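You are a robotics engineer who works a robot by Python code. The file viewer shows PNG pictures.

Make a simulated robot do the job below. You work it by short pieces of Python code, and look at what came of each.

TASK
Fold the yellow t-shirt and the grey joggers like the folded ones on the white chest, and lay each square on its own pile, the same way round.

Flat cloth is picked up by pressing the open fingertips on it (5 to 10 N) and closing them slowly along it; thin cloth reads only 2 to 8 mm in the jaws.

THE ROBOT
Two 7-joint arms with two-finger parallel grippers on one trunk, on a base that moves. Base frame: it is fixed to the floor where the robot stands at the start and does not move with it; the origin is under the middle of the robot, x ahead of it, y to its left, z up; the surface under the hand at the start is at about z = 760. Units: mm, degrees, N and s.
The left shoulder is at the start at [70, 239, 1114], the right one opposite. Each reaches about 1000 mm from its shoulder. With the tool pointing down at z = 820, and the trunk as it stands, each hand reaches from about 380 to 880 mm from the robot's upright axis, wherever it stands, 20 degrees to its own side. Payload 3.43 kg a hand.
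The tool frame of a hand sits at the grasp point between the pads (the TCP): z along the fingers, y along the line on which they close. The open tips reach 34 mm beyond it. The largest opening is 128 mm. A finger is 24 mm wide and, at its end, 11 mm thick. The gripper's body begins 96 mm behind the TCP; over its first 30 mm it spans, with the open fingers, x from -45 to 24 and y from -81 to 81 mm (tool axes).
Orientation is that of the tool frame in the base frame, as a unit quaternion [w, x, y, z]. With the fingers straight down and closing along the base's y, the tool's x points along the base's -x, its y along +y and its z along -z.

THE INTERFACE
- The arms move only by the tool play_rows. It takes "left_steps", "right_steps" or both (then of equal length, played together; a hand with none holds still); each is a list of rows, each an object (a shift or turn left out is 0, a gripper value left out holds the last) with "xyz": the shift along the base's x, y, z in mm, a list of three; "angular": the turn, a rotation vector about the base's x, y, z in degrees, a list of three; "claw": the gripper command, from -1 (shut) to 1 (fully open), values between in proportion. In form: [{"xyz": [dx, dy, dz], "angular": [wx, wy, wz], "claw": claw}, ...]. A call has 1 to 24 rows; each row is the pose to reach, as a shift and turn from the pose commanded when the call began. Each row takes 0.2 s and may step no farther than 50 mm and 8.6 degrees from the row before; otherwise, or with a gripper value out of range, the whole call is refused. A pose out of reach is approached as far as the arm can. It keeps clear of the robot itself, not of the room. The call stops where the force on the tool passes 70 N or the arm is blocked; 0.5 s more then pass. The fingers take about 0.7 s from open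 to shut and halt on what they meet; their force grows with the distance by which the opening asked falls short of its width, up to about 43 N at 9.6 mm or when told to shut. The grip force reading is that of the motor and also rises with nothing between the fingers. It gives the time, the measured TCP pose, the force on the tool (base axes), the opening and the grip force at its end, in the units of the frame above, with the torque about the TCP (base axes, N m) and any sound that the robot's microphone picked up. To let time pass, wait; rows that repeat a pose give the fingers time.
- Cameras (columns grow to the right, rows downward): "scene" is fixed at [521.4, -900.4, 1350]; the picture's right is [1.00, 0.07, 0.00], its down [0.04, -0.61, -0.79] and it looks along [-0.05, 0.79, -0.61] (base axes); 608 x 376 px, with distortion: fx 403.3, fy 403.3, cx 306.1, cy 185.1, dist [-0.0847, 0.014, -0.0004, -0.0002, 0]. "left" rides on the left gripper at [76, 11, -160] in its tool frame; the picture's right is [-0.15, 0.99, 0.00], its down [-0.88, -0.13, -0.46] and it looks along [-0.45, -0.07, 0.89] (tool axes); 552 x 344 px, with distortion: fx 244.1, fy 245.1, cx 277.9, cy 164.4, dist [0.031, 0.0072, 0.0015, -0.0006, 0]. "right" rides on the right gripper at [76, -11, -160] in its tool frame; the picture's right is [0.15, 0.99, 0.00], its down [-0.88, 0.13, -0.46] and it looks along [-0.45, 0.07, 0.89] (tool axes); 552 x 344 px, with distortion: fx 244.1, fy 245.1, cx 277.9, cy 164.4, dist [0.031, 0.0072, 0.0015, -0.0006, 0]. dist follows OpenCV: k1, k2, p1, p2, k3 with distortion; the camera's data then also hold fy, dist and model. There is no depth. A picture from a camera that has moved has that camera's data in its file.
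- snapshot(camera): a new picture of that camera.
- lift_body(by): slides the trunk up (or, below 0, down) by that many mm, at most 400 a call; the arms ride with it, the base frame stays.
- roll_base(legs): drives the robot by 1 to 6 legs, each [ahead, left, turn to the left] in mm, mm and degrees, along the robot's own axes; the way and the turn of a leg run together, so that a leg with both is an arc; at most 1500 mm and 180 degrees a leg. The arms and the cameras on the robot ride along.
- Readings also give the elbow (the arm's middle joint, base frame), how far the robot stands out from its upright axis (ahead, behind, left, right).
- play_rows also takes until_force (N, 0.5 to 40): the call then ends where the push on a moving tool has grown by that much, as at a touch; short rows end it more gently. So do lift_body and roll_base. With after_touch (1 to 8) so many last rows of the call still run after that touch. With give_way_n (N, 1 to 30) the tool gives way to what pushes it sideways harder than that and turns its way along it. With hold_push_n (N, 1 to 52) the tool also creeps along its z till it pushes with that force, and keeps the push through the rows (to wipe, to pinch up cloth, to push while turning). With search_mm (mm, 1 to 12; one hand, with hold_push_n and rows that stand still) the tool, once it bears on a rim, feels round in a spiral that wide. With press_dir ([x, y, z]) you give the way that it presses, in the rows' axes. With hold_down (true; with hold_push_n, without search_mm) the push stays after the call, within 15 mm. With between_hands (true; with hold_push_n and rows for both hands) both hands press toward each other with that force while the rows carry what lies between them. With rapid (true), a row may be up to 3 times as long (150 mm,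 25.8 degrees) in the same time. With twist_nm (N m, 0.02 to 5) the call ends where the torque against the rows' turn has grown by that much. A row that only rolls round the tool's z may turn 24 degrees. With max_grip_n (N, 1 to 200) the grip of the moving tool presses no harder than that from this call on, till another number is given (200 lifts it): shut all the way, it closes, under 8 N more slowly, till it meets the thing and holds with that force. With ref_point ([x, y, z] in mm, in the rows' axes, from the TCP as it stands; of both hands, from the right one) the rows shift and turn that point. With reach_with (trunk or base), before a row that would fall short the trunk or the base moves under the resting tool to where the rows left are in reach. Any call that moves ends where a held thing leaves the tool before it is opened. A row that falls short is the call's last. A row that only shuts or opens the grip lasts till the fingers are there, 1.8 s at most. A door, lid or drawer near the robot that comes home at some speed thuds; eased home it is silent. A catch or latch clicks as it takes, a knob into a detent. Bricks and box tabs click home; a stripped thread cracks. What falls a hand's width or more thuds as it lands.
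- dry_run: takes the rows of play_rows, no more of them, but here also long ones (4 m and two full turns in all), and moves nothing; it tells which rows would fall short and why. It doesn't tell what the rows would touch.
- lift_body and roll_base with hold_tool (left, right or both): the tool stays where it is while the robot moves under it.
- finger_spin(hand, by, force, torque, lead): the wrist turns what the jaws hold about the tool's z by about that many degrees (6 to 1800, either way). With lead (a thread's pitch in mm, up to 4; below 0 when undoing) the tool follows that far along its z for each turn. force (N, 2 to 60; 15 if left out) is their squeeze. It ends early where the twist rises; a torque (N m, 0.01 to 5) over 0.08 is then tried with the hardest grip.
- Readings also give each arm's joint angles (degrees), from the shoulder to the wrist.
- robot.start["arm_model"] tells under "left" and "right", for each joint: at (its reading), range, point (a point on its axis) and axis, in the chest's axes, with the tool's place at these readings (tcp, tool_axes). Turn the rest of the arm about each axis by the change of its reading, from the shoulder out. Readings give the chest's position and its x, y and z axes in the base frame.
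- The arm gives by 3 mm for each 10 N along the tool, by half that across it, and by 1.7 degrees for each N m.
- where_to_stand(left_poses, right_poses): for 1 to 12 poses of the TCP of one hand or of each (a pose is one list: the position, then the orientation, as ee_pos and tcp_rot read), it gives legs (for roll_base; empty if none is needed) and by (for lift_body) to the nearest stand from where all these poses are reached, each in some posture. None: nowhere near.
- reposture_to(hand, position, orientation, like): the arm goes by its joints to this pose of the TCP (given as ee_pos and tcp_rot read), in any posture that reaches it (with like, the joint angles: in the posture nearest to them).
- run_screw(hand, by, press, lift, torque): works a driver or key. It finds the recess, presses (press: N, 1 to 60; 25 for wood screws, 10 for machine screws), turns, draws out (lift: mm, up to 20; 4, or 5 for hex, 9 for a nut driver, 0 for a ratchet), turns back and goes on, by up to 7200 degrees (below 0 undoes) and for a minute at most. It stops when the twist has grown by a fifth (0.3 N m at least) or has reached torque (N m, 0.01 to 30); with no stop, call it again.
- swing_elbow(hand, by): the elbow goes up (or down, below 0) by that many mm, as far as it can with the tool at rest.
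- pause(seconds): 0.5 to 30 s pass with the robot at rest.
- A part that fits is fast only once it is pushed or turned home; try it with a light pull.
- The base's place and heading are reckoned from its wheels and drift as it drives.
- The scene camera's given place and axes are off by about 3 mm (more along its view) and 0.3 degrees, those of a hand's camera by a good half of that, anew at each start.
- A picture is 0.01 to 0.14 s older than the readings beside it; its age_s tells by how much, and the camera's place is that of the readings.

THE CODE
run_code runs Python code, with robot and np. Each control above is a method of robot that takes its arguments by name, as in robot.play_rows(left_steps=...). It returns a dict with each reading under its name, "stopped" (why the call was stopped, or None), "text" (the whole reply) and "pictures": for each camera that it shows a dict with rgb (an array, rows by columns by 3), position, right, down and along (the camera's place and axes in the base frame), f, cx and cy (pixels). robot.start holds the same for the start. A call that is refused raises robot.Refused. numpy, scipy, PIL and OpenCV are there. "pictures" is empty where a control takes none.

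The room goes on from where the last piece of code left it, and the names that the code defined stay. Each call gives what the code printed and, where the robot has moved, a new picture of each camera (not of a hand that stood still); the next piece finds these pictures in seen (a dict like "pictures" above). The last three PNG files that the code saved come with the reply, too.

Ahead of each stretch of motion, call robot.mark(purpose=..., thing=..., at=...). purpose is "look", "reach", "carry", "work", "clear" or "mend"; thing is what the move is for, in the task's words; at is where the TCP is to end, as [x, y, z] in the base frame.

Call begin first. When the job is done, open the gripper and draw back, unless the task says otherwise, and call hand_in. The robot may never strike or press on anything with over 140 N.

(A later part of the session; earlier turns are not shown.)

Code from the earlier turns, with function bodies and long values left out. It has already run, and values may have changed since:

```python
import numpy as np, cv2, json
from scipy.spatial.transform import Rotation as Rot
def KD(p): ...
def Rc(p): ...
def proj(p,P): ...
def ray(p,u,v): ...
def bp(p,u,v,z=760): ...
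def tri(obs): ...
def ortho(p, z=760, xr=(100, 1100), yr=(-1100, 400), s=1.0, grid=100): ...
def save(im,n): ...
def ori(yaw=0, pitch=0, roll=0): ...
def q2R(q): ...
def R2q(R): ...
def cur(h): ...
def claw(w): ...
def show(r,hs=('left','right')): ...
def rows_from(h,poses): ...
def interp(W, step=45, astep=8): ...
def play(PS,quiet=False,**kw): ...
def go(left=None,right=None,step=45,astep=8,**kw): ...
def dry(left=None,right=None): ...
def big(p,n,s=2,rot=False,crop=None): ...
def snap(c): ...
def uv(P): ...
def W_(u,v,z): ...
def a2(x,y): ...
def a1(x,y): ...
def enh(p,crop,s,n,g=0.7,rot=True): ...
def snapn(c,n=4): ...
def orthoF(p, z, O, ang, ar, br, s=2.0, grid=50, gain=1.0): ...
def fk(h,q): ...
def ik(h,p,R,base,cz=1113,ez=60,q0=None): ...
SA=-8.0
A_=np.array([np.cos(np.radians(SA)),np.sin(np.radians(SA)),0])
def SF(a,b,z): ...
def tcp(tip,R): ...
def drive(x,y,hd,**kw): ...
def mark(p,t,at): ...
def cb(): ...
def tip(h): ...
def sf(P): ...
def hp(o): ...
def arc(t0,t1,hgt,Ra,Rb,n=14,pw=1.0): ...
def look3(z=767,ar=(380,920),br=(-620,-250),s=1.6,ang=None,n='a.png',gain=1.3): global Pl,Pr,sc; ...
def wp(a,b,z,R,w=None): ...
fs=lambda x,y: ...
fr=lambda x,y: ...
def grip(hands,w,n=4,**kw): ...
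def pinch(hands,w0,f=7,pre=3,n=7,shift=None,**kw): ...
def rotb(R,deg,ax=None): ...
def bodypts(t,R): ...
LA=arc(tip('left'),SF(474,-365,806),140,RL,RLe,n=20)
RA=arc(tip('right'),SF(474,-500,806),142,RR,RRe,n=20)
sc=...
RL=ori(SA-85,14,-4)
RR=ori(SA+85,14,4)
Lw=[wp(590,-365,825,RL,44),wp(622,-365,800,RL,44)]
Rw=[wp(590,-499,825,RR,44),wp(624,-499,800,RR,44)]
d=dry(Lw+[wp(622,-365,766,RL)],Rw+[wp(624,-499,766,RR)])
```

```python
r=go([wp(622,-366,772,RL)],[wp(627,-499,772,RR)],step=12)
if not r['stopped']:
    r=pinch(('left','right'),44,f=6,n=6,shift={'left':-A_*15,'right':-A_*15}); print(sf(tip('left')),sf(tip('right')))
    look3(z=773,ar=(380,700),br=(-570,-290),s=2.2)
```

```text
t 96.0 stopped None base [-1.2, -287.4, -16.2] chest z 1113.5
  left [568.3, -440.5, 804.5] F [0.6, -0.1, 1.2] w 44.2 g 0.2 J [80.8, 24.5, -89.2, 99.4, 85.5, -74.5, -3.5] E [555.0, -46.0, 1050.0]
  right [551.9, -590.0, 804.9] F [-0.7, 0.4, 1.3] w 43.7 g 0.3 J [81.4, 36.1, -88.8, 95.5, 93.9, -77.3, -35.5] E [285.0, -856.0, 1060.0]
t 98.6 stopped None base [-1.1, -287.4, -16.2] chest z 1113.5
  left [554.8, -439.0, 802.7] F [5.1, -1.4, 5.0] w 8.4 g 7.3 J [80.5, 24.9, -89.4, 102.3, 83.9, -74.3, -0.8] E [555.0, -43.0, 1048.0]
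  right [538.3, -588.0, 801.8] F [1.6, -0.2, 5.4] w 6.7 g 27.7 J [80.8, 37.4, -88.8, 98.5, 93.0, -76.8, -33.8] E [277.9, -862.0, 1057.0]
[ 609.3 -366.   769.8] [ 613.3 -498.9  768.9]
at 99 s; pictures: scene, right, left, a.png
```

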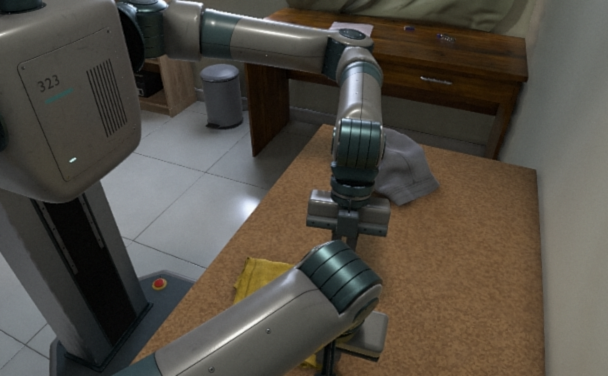

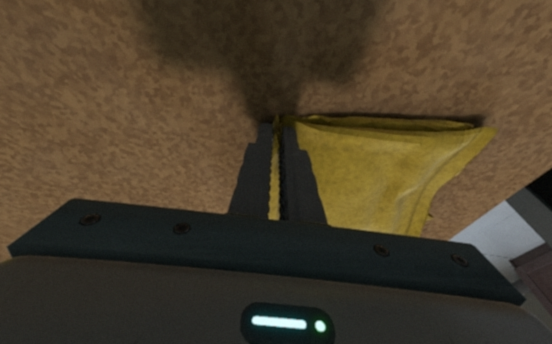

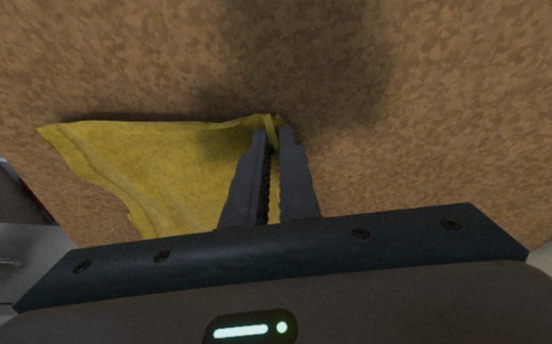

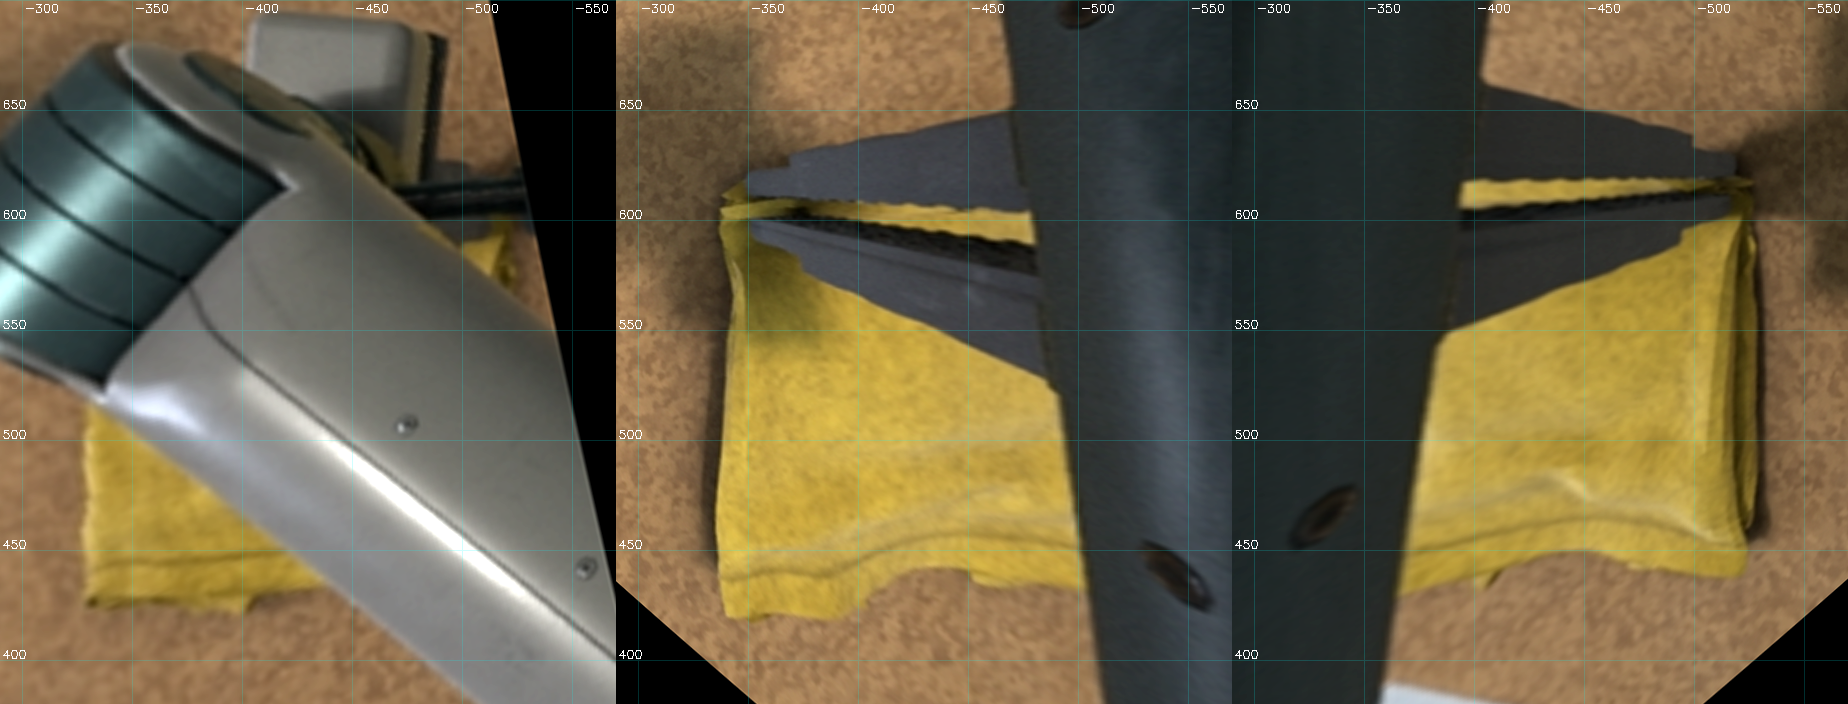

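```python
# two-hand frame: grip midpoint M, heading ang, lean about the cross axis
tL,tR=tip('left'),tip('right'); M0=(tL+tR)/2
G={'ang':SA,'off':{'left':tL-M0,'right':tR-M0},'R':{'left':RL,'right':RR}}
def both(M,ang,lean=0,w=None,spread=0):
    Rz=Rot.from_euler('z',ang-G['ang'],degrees=True); Bv=np.array([-np.sin(np.radians(ang)),np.cos(np.radians(ang)),0]); out=[]
    for h,sg in (('left',1),('right',-1)):
        R=rotb(Rz*G['R'][h],lean,Bv); out.append((tcp(np.asarray(M)+Rz.apply(G['off'][h])+Bv*sg*spread,R),R,w))
    return out
def go2(ws,**kw):
    L=[w[0] for w in ws]; R=[w[1] for w in ws]; d=dry(L,R)
    if 'every row' in d['text']: return go(L,R,**kw)
mark('carry','yellow t-shirt',W_(340,-797,845))
r=go2([both(SF(600,-432,830),SA,-4),both(SF(575,-430,900),SA,-8),both(SF(555,-420,960),SA,-8),both(SF(560,-390,1050),SA-3,-8)],step=20)
sc=snapn('scene');Pl=snapn('left');Pr=snapn('right'); big(sc,'a.png',2)
```

```text
every row is in reach
t 103.7 stopped None base [-1.2, -287.4, -16.2] chest z 1113.9
  left [507.4, -389.9, 1080.8] F [0.5, 0.0, -1.2] w 5.3 g 40.4 J [103.3, 29.2, -74.4, 113.0, 104.6, -91.1, 6.1] E [544.0, -8.0, 1213.0]
  right [483.6, -537.5, 1080.3] F [-0.8, 0.4, 0.4] w 6.7 g 28.0 J [104.2, 37.0, -76.8, 111.2, 108.4, -90.7, -13.4] E [271.0, -858.0, 1210.0]
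at 104 s; pictures: scene, right, left, a.png
```

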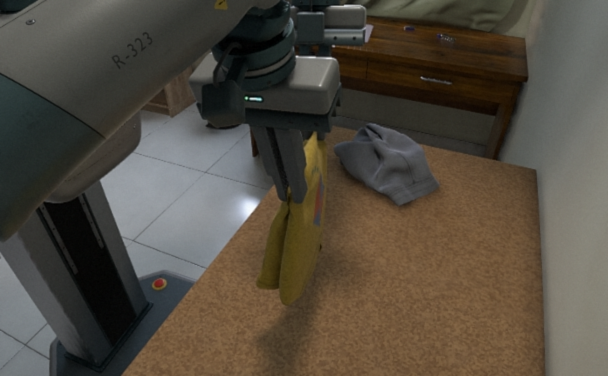

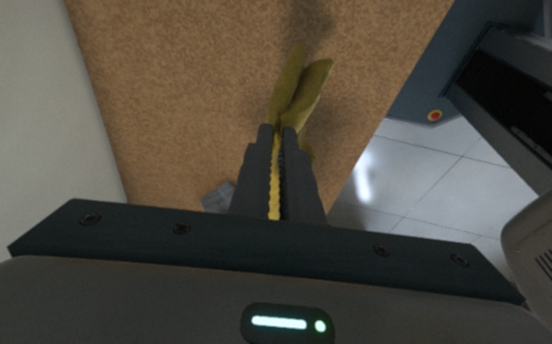

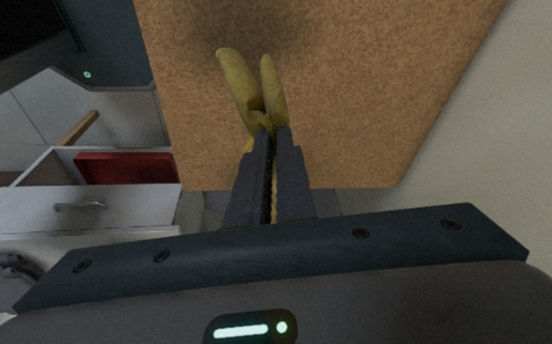

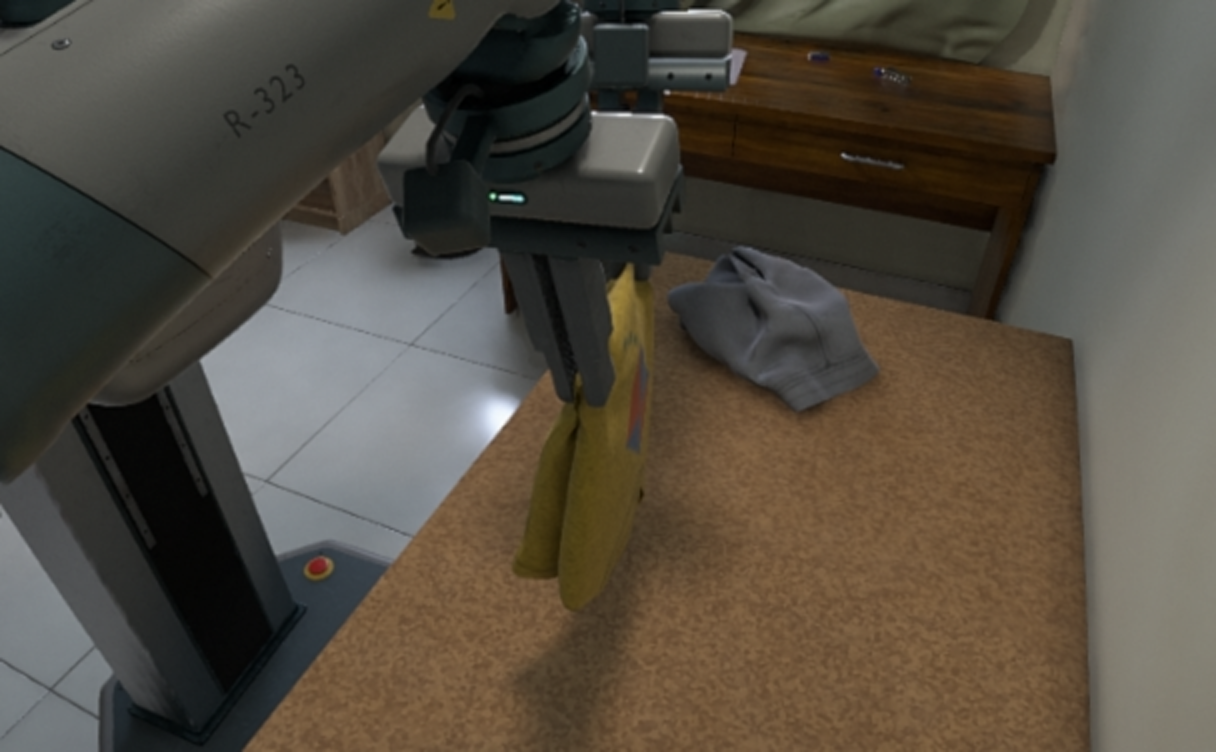

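```python
b=W_(95,-275,0); r=drive(b[0],b[1],-96)
CA=-109.5
look3(z=796,ar=(680,1180),br=(-250,430),s=0.9,ang=CA)
save(np.hstack([orthoF(p,796,(0,0),CA,(700,1100),(100,430),2.2,gain=1.2) for p in (Pl,Pr)]),'b.png')
print(uv(tip('left')),uv(tip('right')))
```

```text
t 107.8 stopped None base [0.8, -294.1, -96.8] chest z 1113.9
  left [-17.1, -811.4, 1080.7] F [-0.5, -0.5, -1.0] w 5.0 g 39.6 J [103.3, 29.2, -74.4, 113.0, 104.6, -91.1, 6.2] E [366.0, -784.0, 1213.0]
  right [-167.0, -811.6, 1079.9] F [0.3, 0.5, 0.8] w 6.4 g 26.6 J [104.2, 37.1, -76.8, 111.4, 108.3, -90.7, -13.4] E [-519.0, -655.0, 1210.0]
[ 247.56571071 -775.64733381 1047.85425946] [ 122.19461592 -820.8811711  1047.0315437 ]
at 109 s; pictures: scene, right, left, a.png, b.png
```

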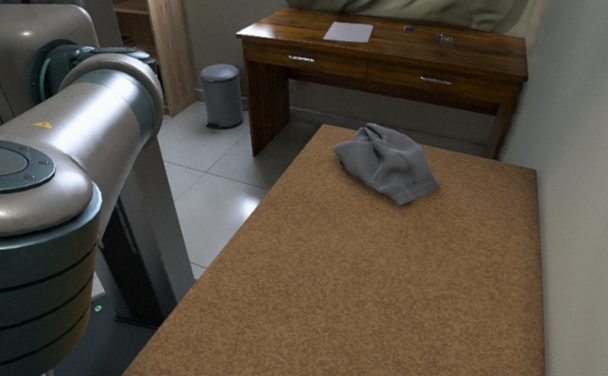

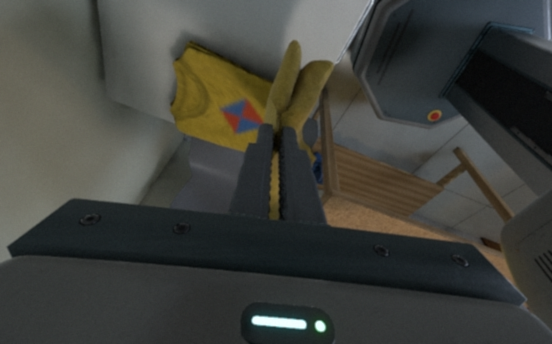

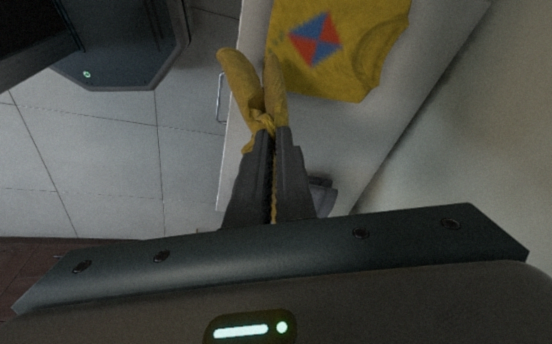

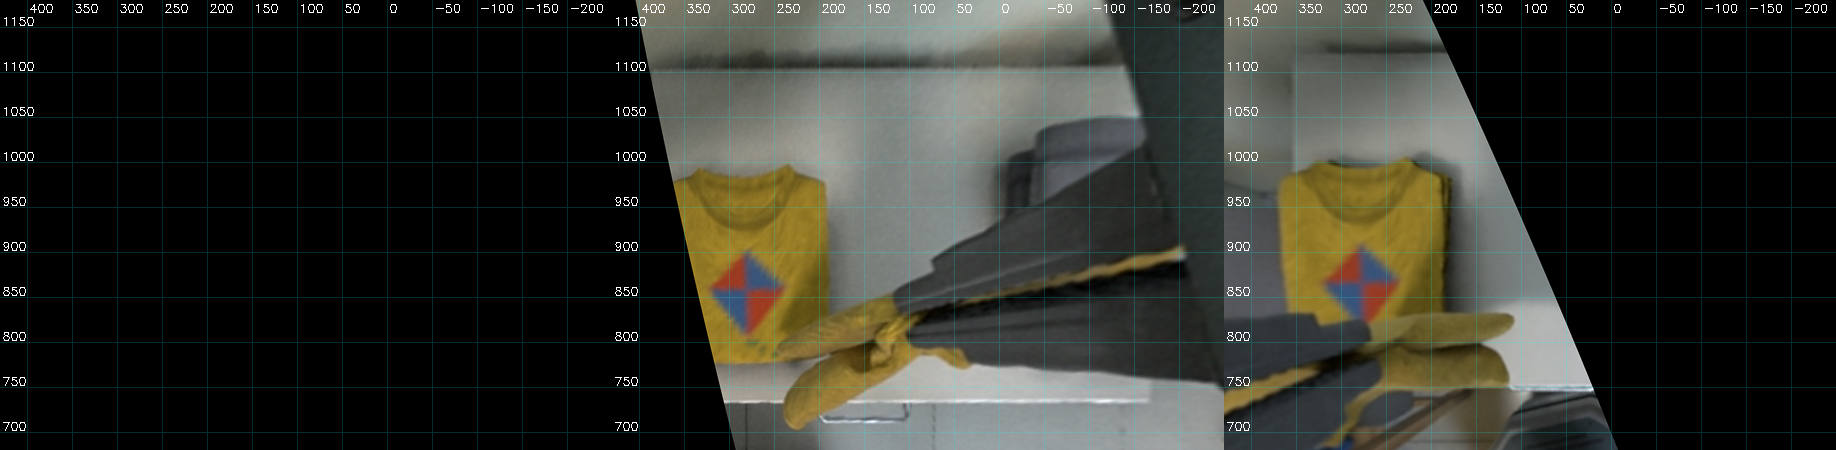

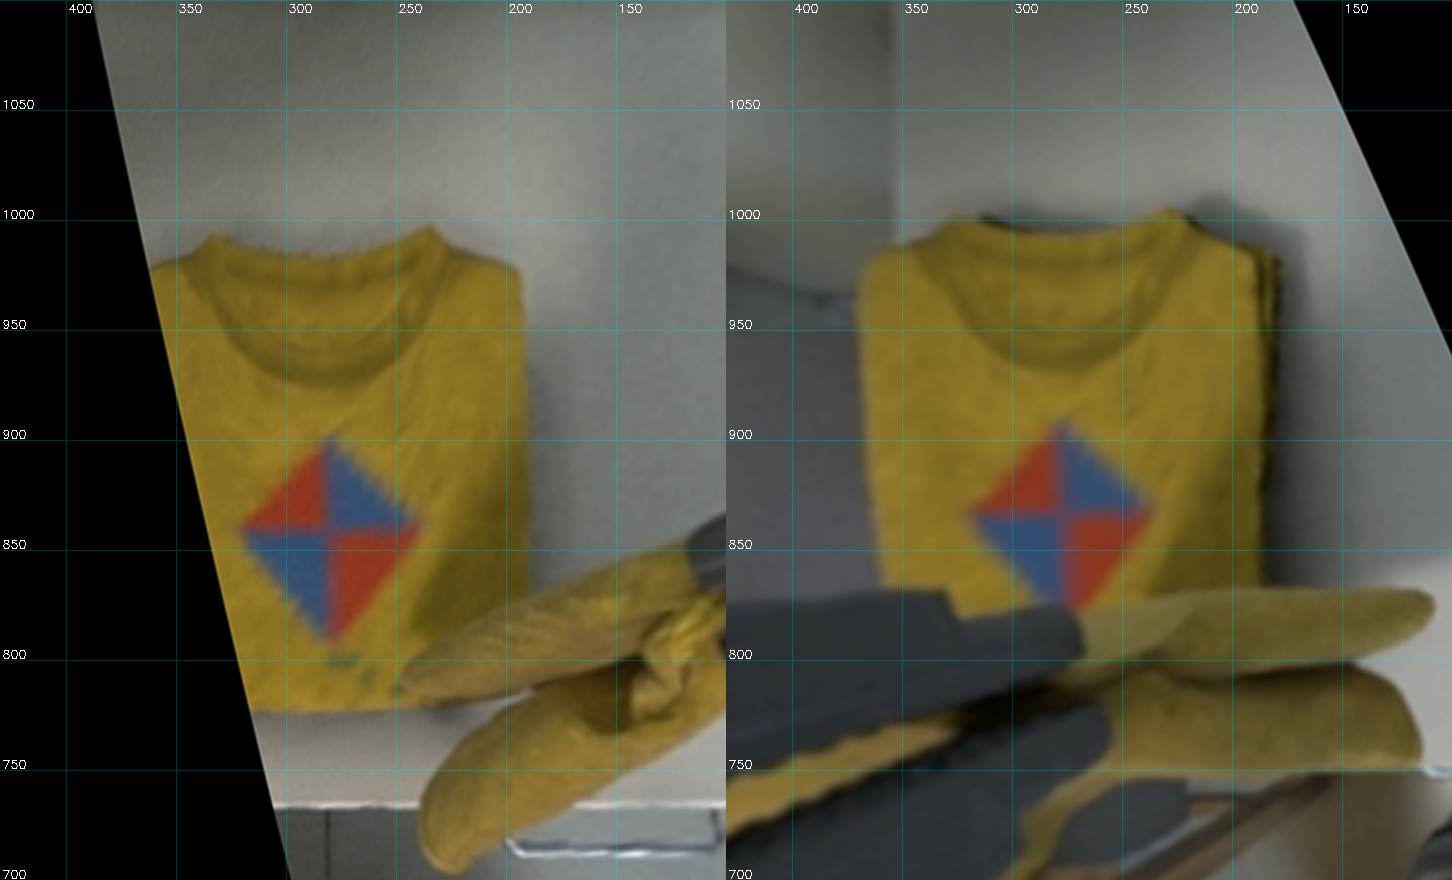

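```python
def CF(a,b,z): return W_(b,-a,z)
def cf(P): q=uv(P); return np.array([-q[1],q[0],q[2]]).round(1)
AN=-111
r=go2([both(CF(1000,278,1048),AN+2,-18),both(CF(1045,283,1030),AN,-22),both(CF(1048,283,968),AN,-24)],step=[25,18,15])
sc=snapn('scene');Pl=snapn('left');Pr=snapn('right')
big(Pl,'a.png',3,crop=(0,0,552,230)); big(Pr,'b.png',3,crop=(0,0,552,230))
```

```text
every row is in reach
t 112.8 stopped None base [0.8, -294.1, -96.8] chest z 1114.4
  left [-8.0, -1096.0, 998.9] F [-0.9, 0.2, -0.9] w 5.0 g 39.5 J [91.9, 22.5, -76.1, 69.0, 87.5, -79.0, -56.7] E [316.0, -809.0, 1136.0]
  right [-149.3, -1046.5, 998.6] F [-0.1, -0.3, 1.6] w 6.2 g 25.9 J [97.5, 22.6, -86.5, 83.0, 79.5, -77.5, -12.2] E [-427.0, -722.0, 1170.0]
at 114 s; pictures: scene, right, left, a.png, b.png
```

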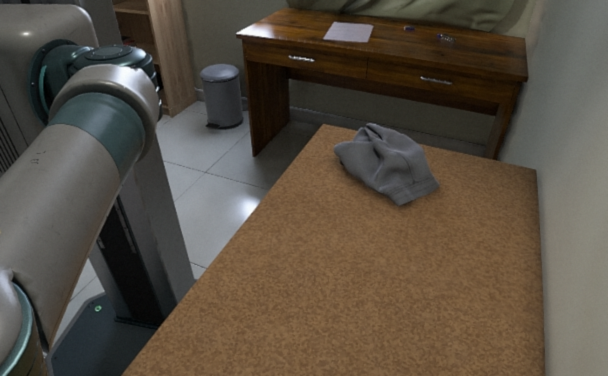

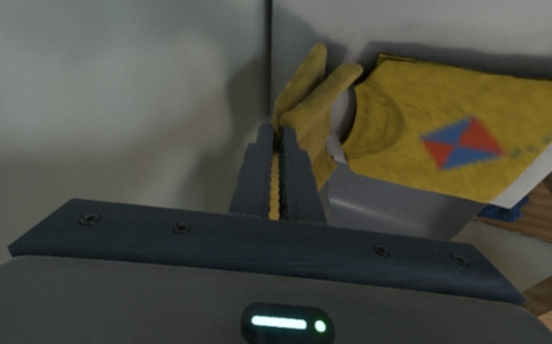

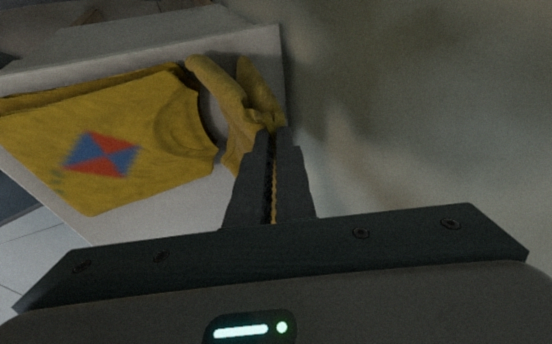

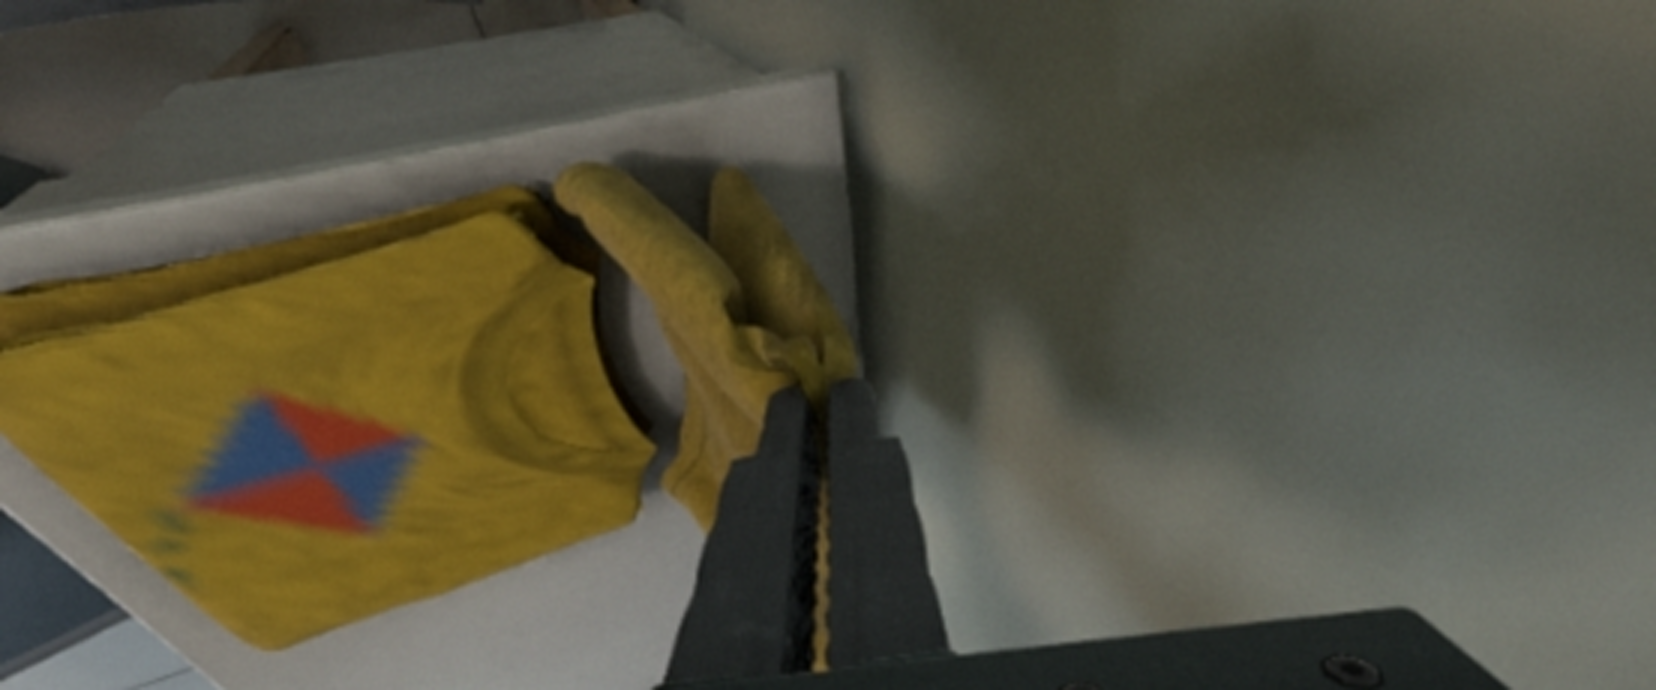

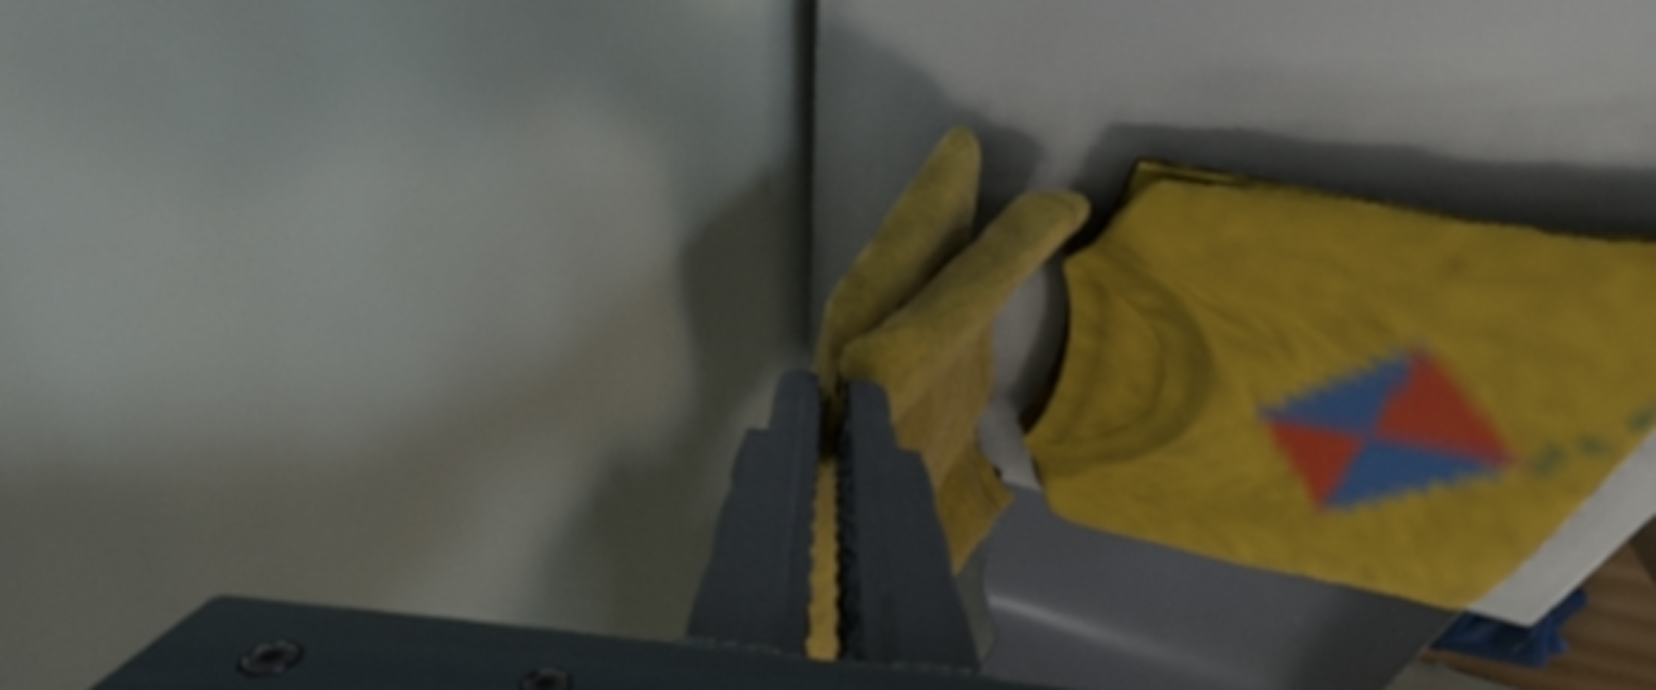

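```python
ws=[both(CF(1015,283,962),AN,-24),both(CF(980,282,958),AN,-26),both(CF(945,281,951),AN,-28),both(CF(905,280,934),AN,-30),both(CF(868,280,905),AN,-32)]
r=go2(ws,step=14)
Pl=snapn('left');Pr=snapn('right')
big(Pl,'a.png',3,crop=(0,0,552,230)); big(Pr,'b.png',3,crop=(0,0,552,230))
```

```text
every row is in reach
t 119.3 stopped None base [0.8, -294.1, -96.8] chest z 1113.9
  left [50.4, -921.9, 934.4] F [-1.4, 0.7, -0.5] w 4.8 g 38.8 J [84.0, 44.7, -78.4, 118.8, 72.4, -70.8, -28.9] E [468.0, -744.0, 1087.0]
  right [-91.4, -871.8, 933.2] F [-0.4, -0.4, 1.9] w 6.2 g 25.8 J [96.0, 24.7, -93.4, 122.8, 61.7, -84.2, 25.4] E [-442.0, -717.0, 1154.0]
at 120 s; pictures: scene, right, left, a.png, b.png
```

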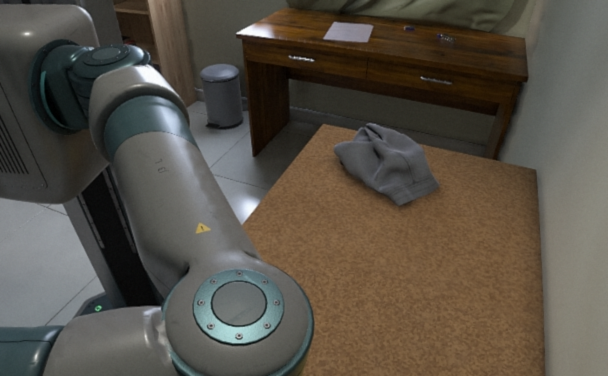

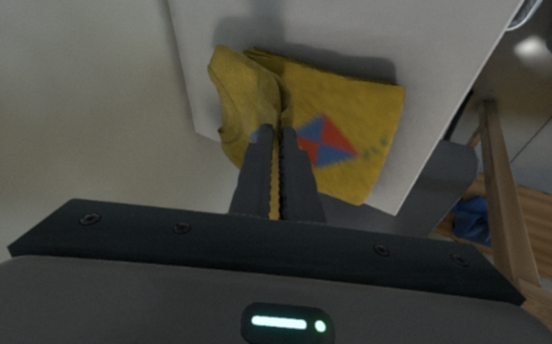

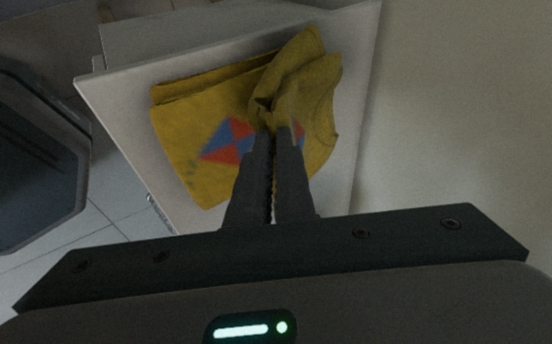

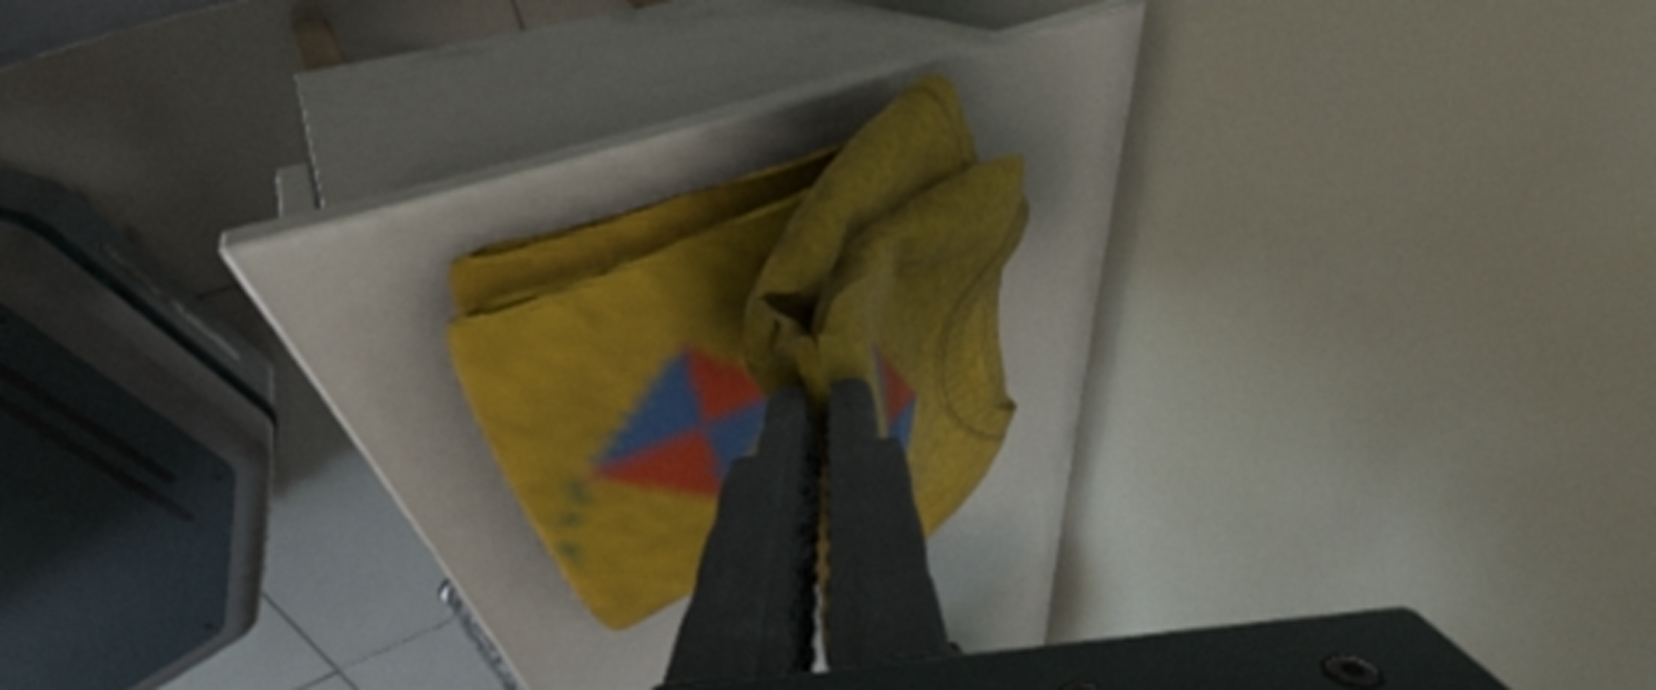

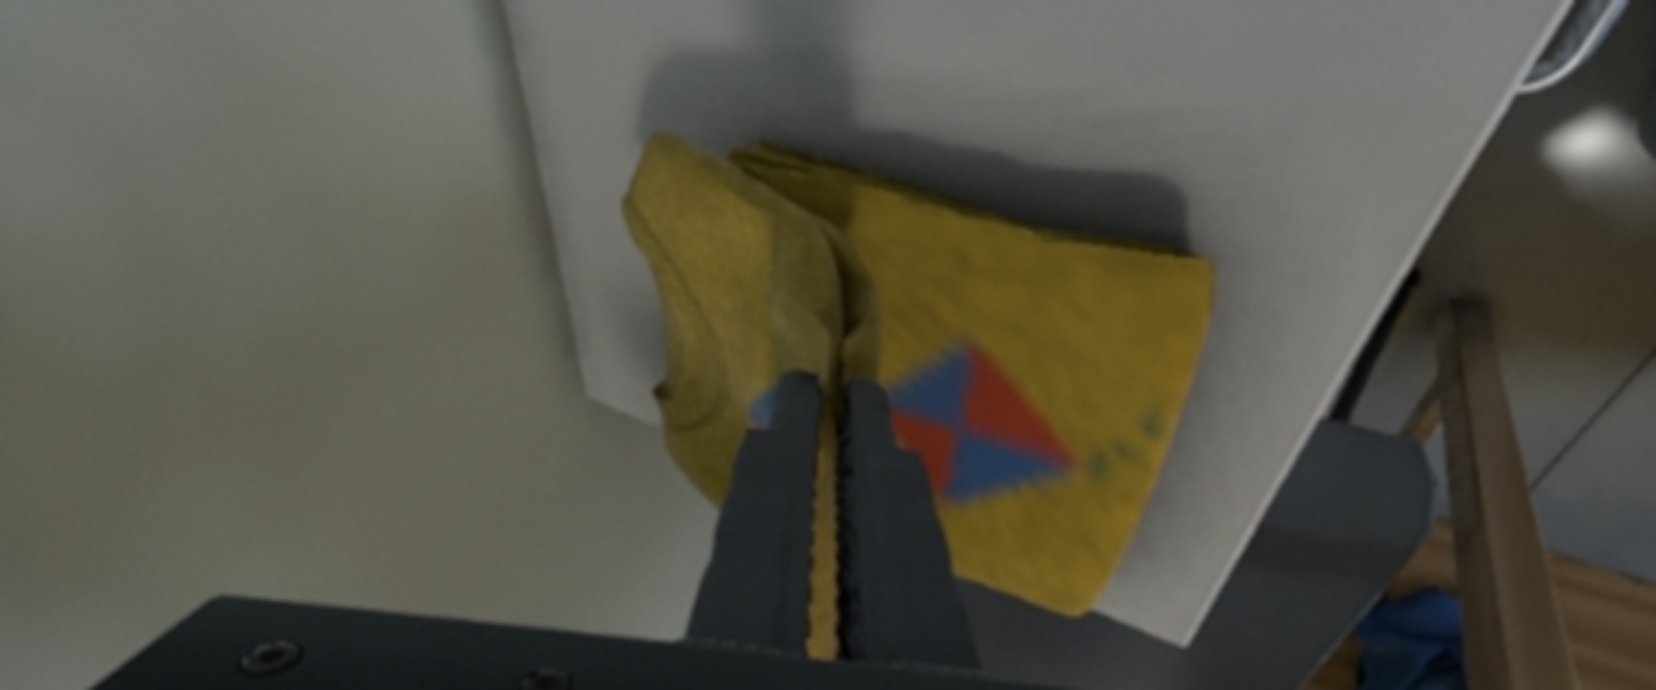

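```python
ws=[both(CF(836,279,868),AN,-34),both(CF(816,279,840),AN,-36),both(CF(806,279,826),AN,-38)]
r=go2(ws,step=13)
Pl=snapn('left');Pr=snapn('right')
big(Pl,'a.png',3,crop=(0,0,552,230)); big(Pr,'b.png',3,crop=(0,0,552,230))
save(np.hstack([orthoF(p,808,(0,0),CA,(720,1080),(130,430),2.2,gain=1.3) for p in (Pl,Pr)]),'c.png')
```

```text
every row is in reach
t 122.2 stopped None base [0.8, -294.1, -96.8] chest z 1113.6
  left [71.6, -860.3, 853.4] F [-1.3, 0.0, 0.1] w 4.8 g 39.5 J [72.3, 51.0, -81.5, 132.9, 51.3, -66.4, -19.4] E [507.0, -705.0, 1029.0]
  right [-69.5, -810.1, 852.3] F [-0.9, -1.0, 2.2] w 6.2 g 25.9 J [88.2, 18.8, -102.0, 132.6, 44.1, -93.0, 40.5] E [-402.0, -736.0, 1094.0]
at 125 s; pictures: scene, right, left, a.png, b.png, c.png
```

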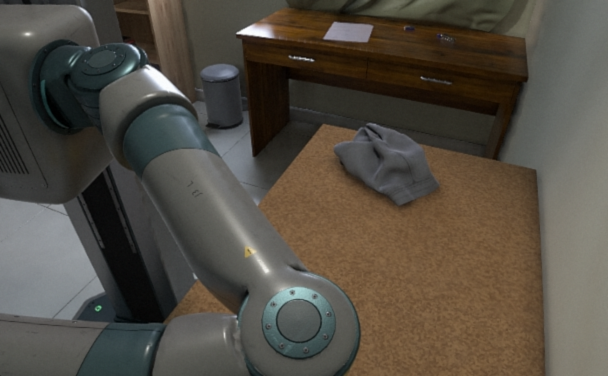

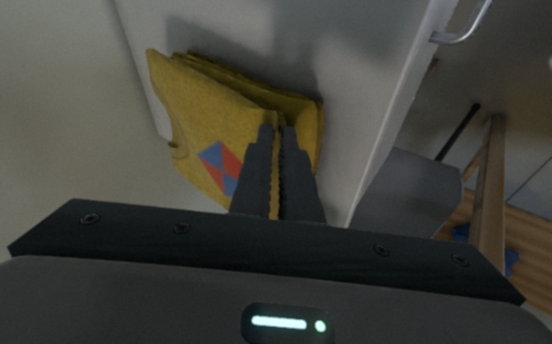

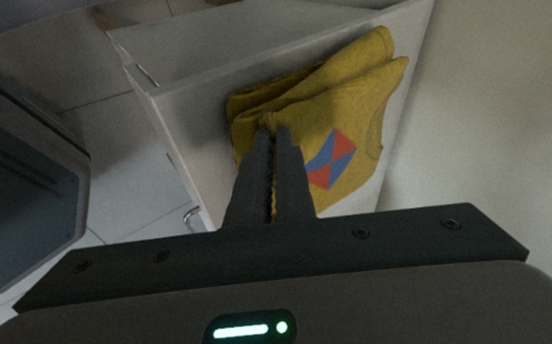

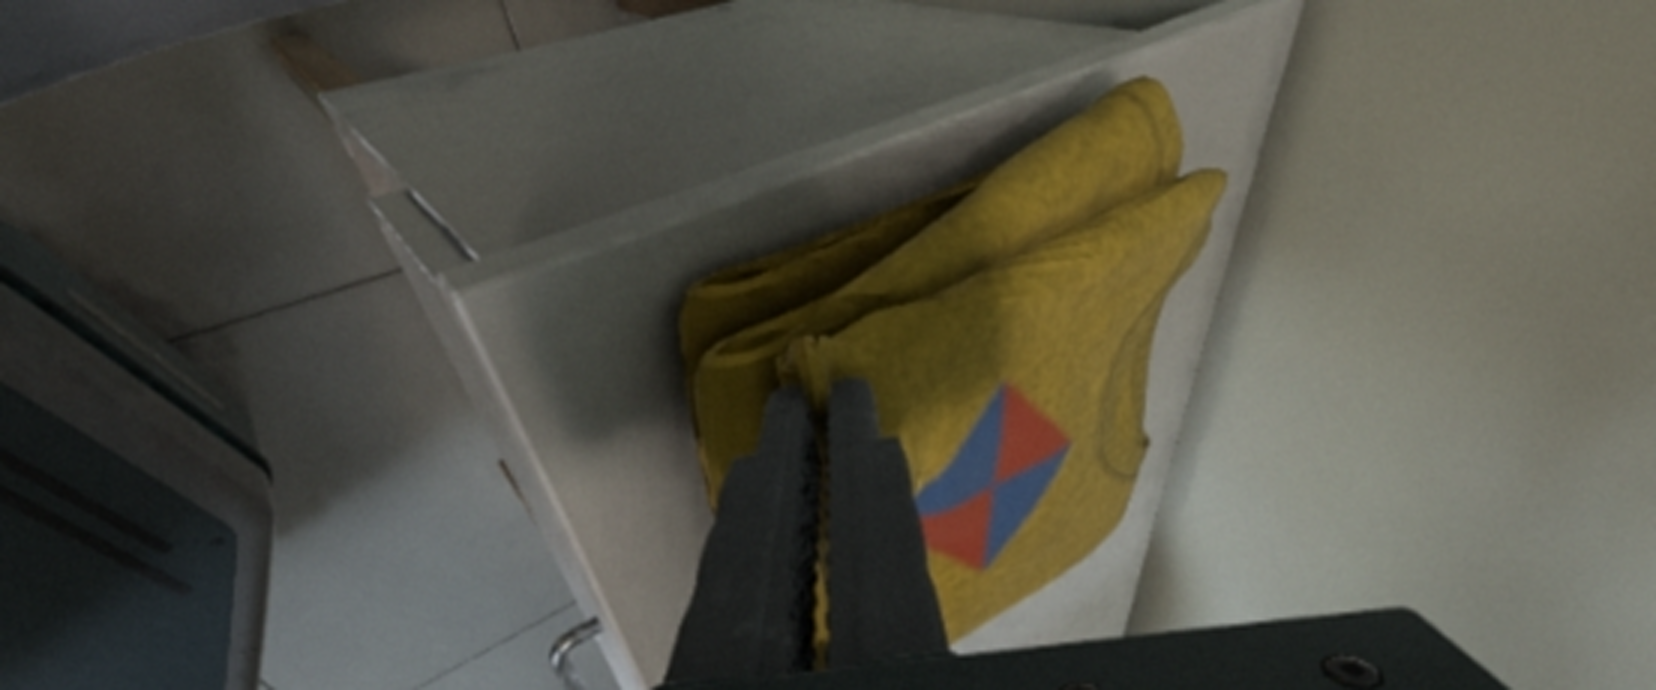

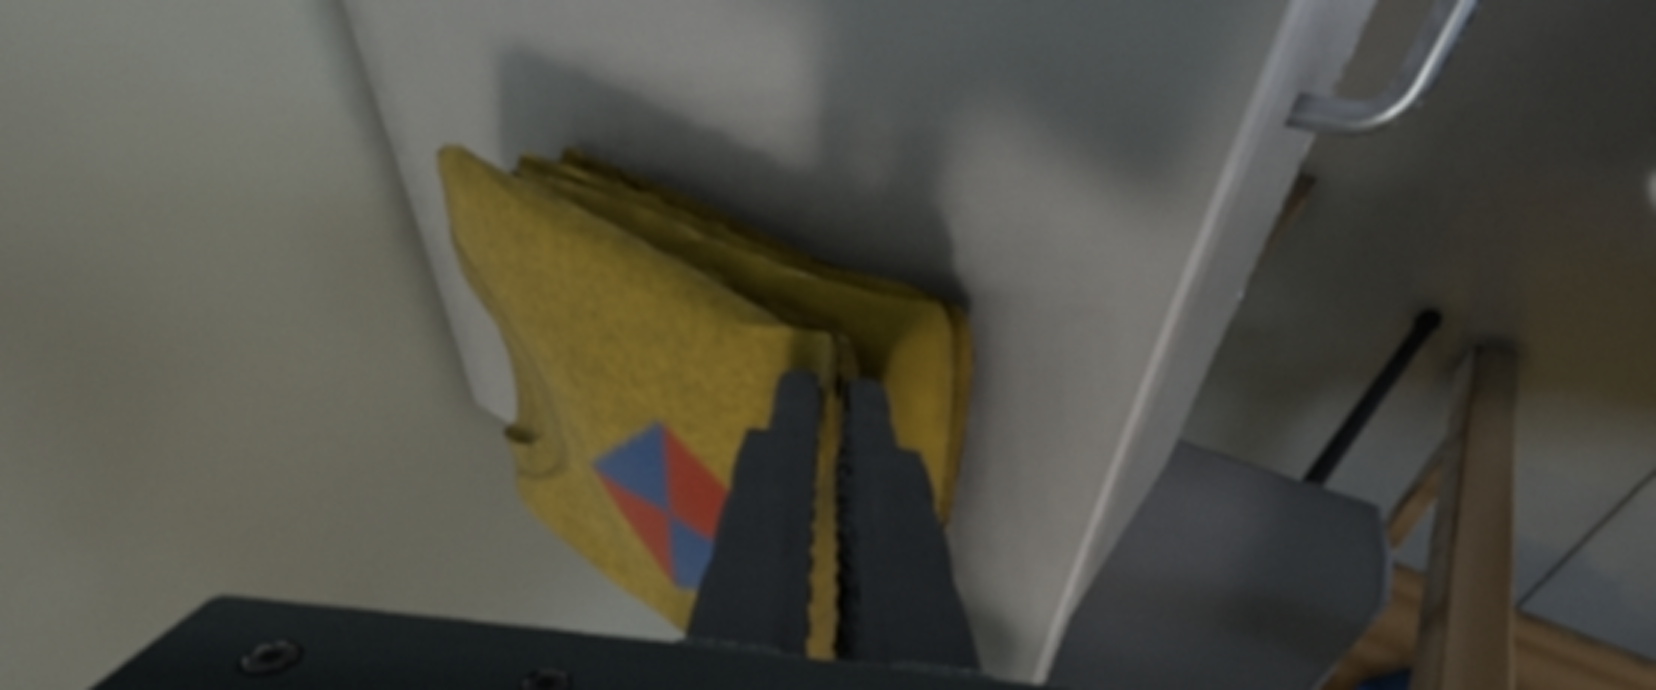

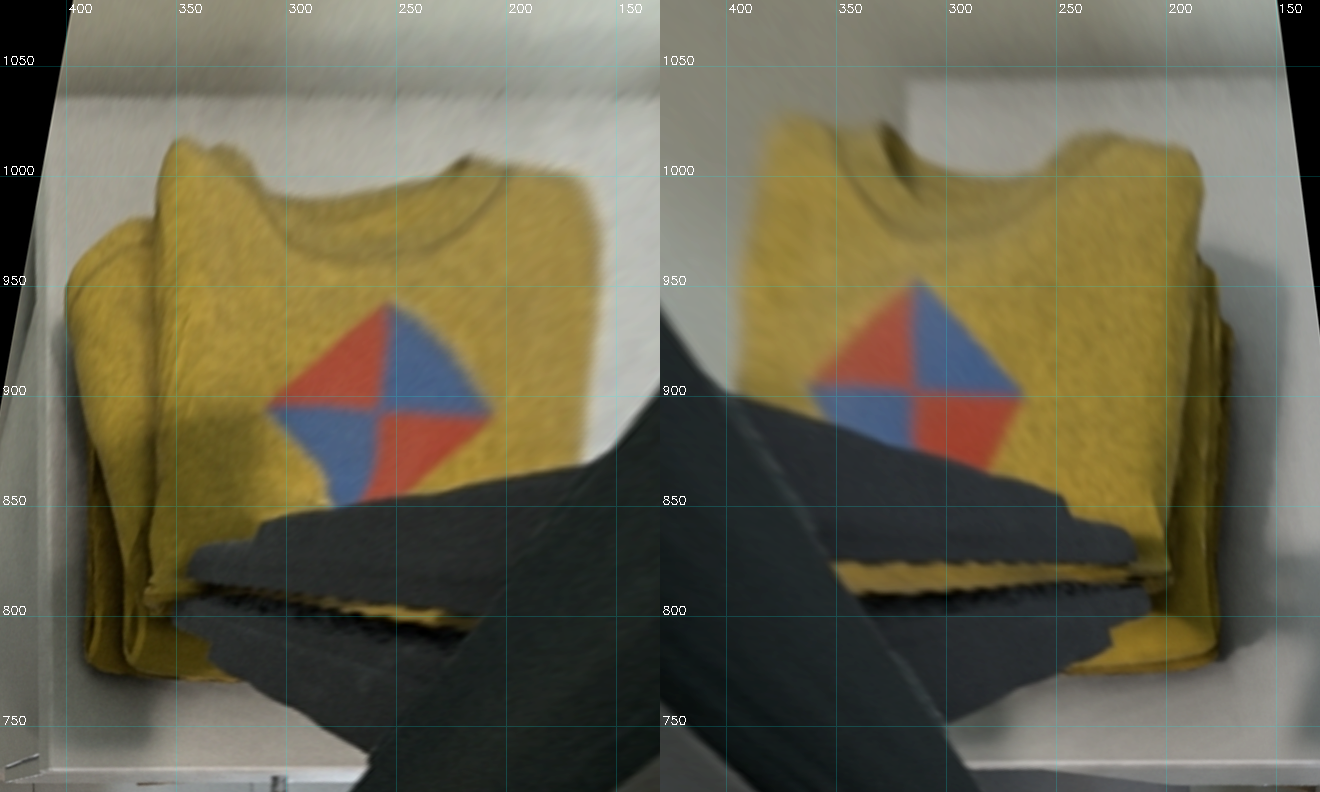

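```python
for n,a,b in [('kite c',(993,490),(670,517)),('kite top',(1070,443),(593,463)),('L shoulder',(1222,172),(517,487)),('R shoulder',(1120,525),(447,150))]:
    X,e=tri([(Pl,a[0]/3,a[1]/3),(Pr,b[0]/3,b[1]/3)]); print(n,cf(X),np.round(e,1))
print([cf(bp(Pl,1145/3,78/3,z)) for z in (780,790,800)])
r=go2([both(CF(795,275,818),AN-1,-40)],step=6)
Pl=snapn('left');Pr=snapn('right')
save(np.hstack([orthoF(p,820,(0,0),CA,(720,1080),(130,430),2.2,gain=1.3) for p in (Pl,Pr)]),'c.png')
```

```text
kite c [871.3 283.2 830.8] [1.7 1.7]
kite top [915.5 280.5 829.4] [1.6 1.6]
L shoulder [1010.5  353.9  812.5] [2.9 2.9]
R shoulder [984.2 180.8 817.9] [0.2 0.2]
[array([992.2, 386.7, 780. ]), array([977.5, 391.2, 790. ]), array([962.8, 395.6, 800. ])]
every row is in reach
t 130.5 stopped None base [0.8, -294.1, -96.8] chest z 1113.4
  left [71.5, -849.1, 845.0] F [-1.7, 0.0, 1.3] w 5.0 g 39.0 J [69.9, 52.0, -81.9, 135.1, 46.6, -65.1, -18.6] E [513.0, -697.0, 1018.0]
  right [-68.5, -796.6, 843.7] F [-0.8, -1.5, 2.6] w 6.2 g 25.8 J [86.8, 17.2, -103.8, 134.8, 40.5, -96.9, 44.3] E [-391.0, -740.0, 1083.0]
at 131 s; pictures: scene, right, left, c.png
```

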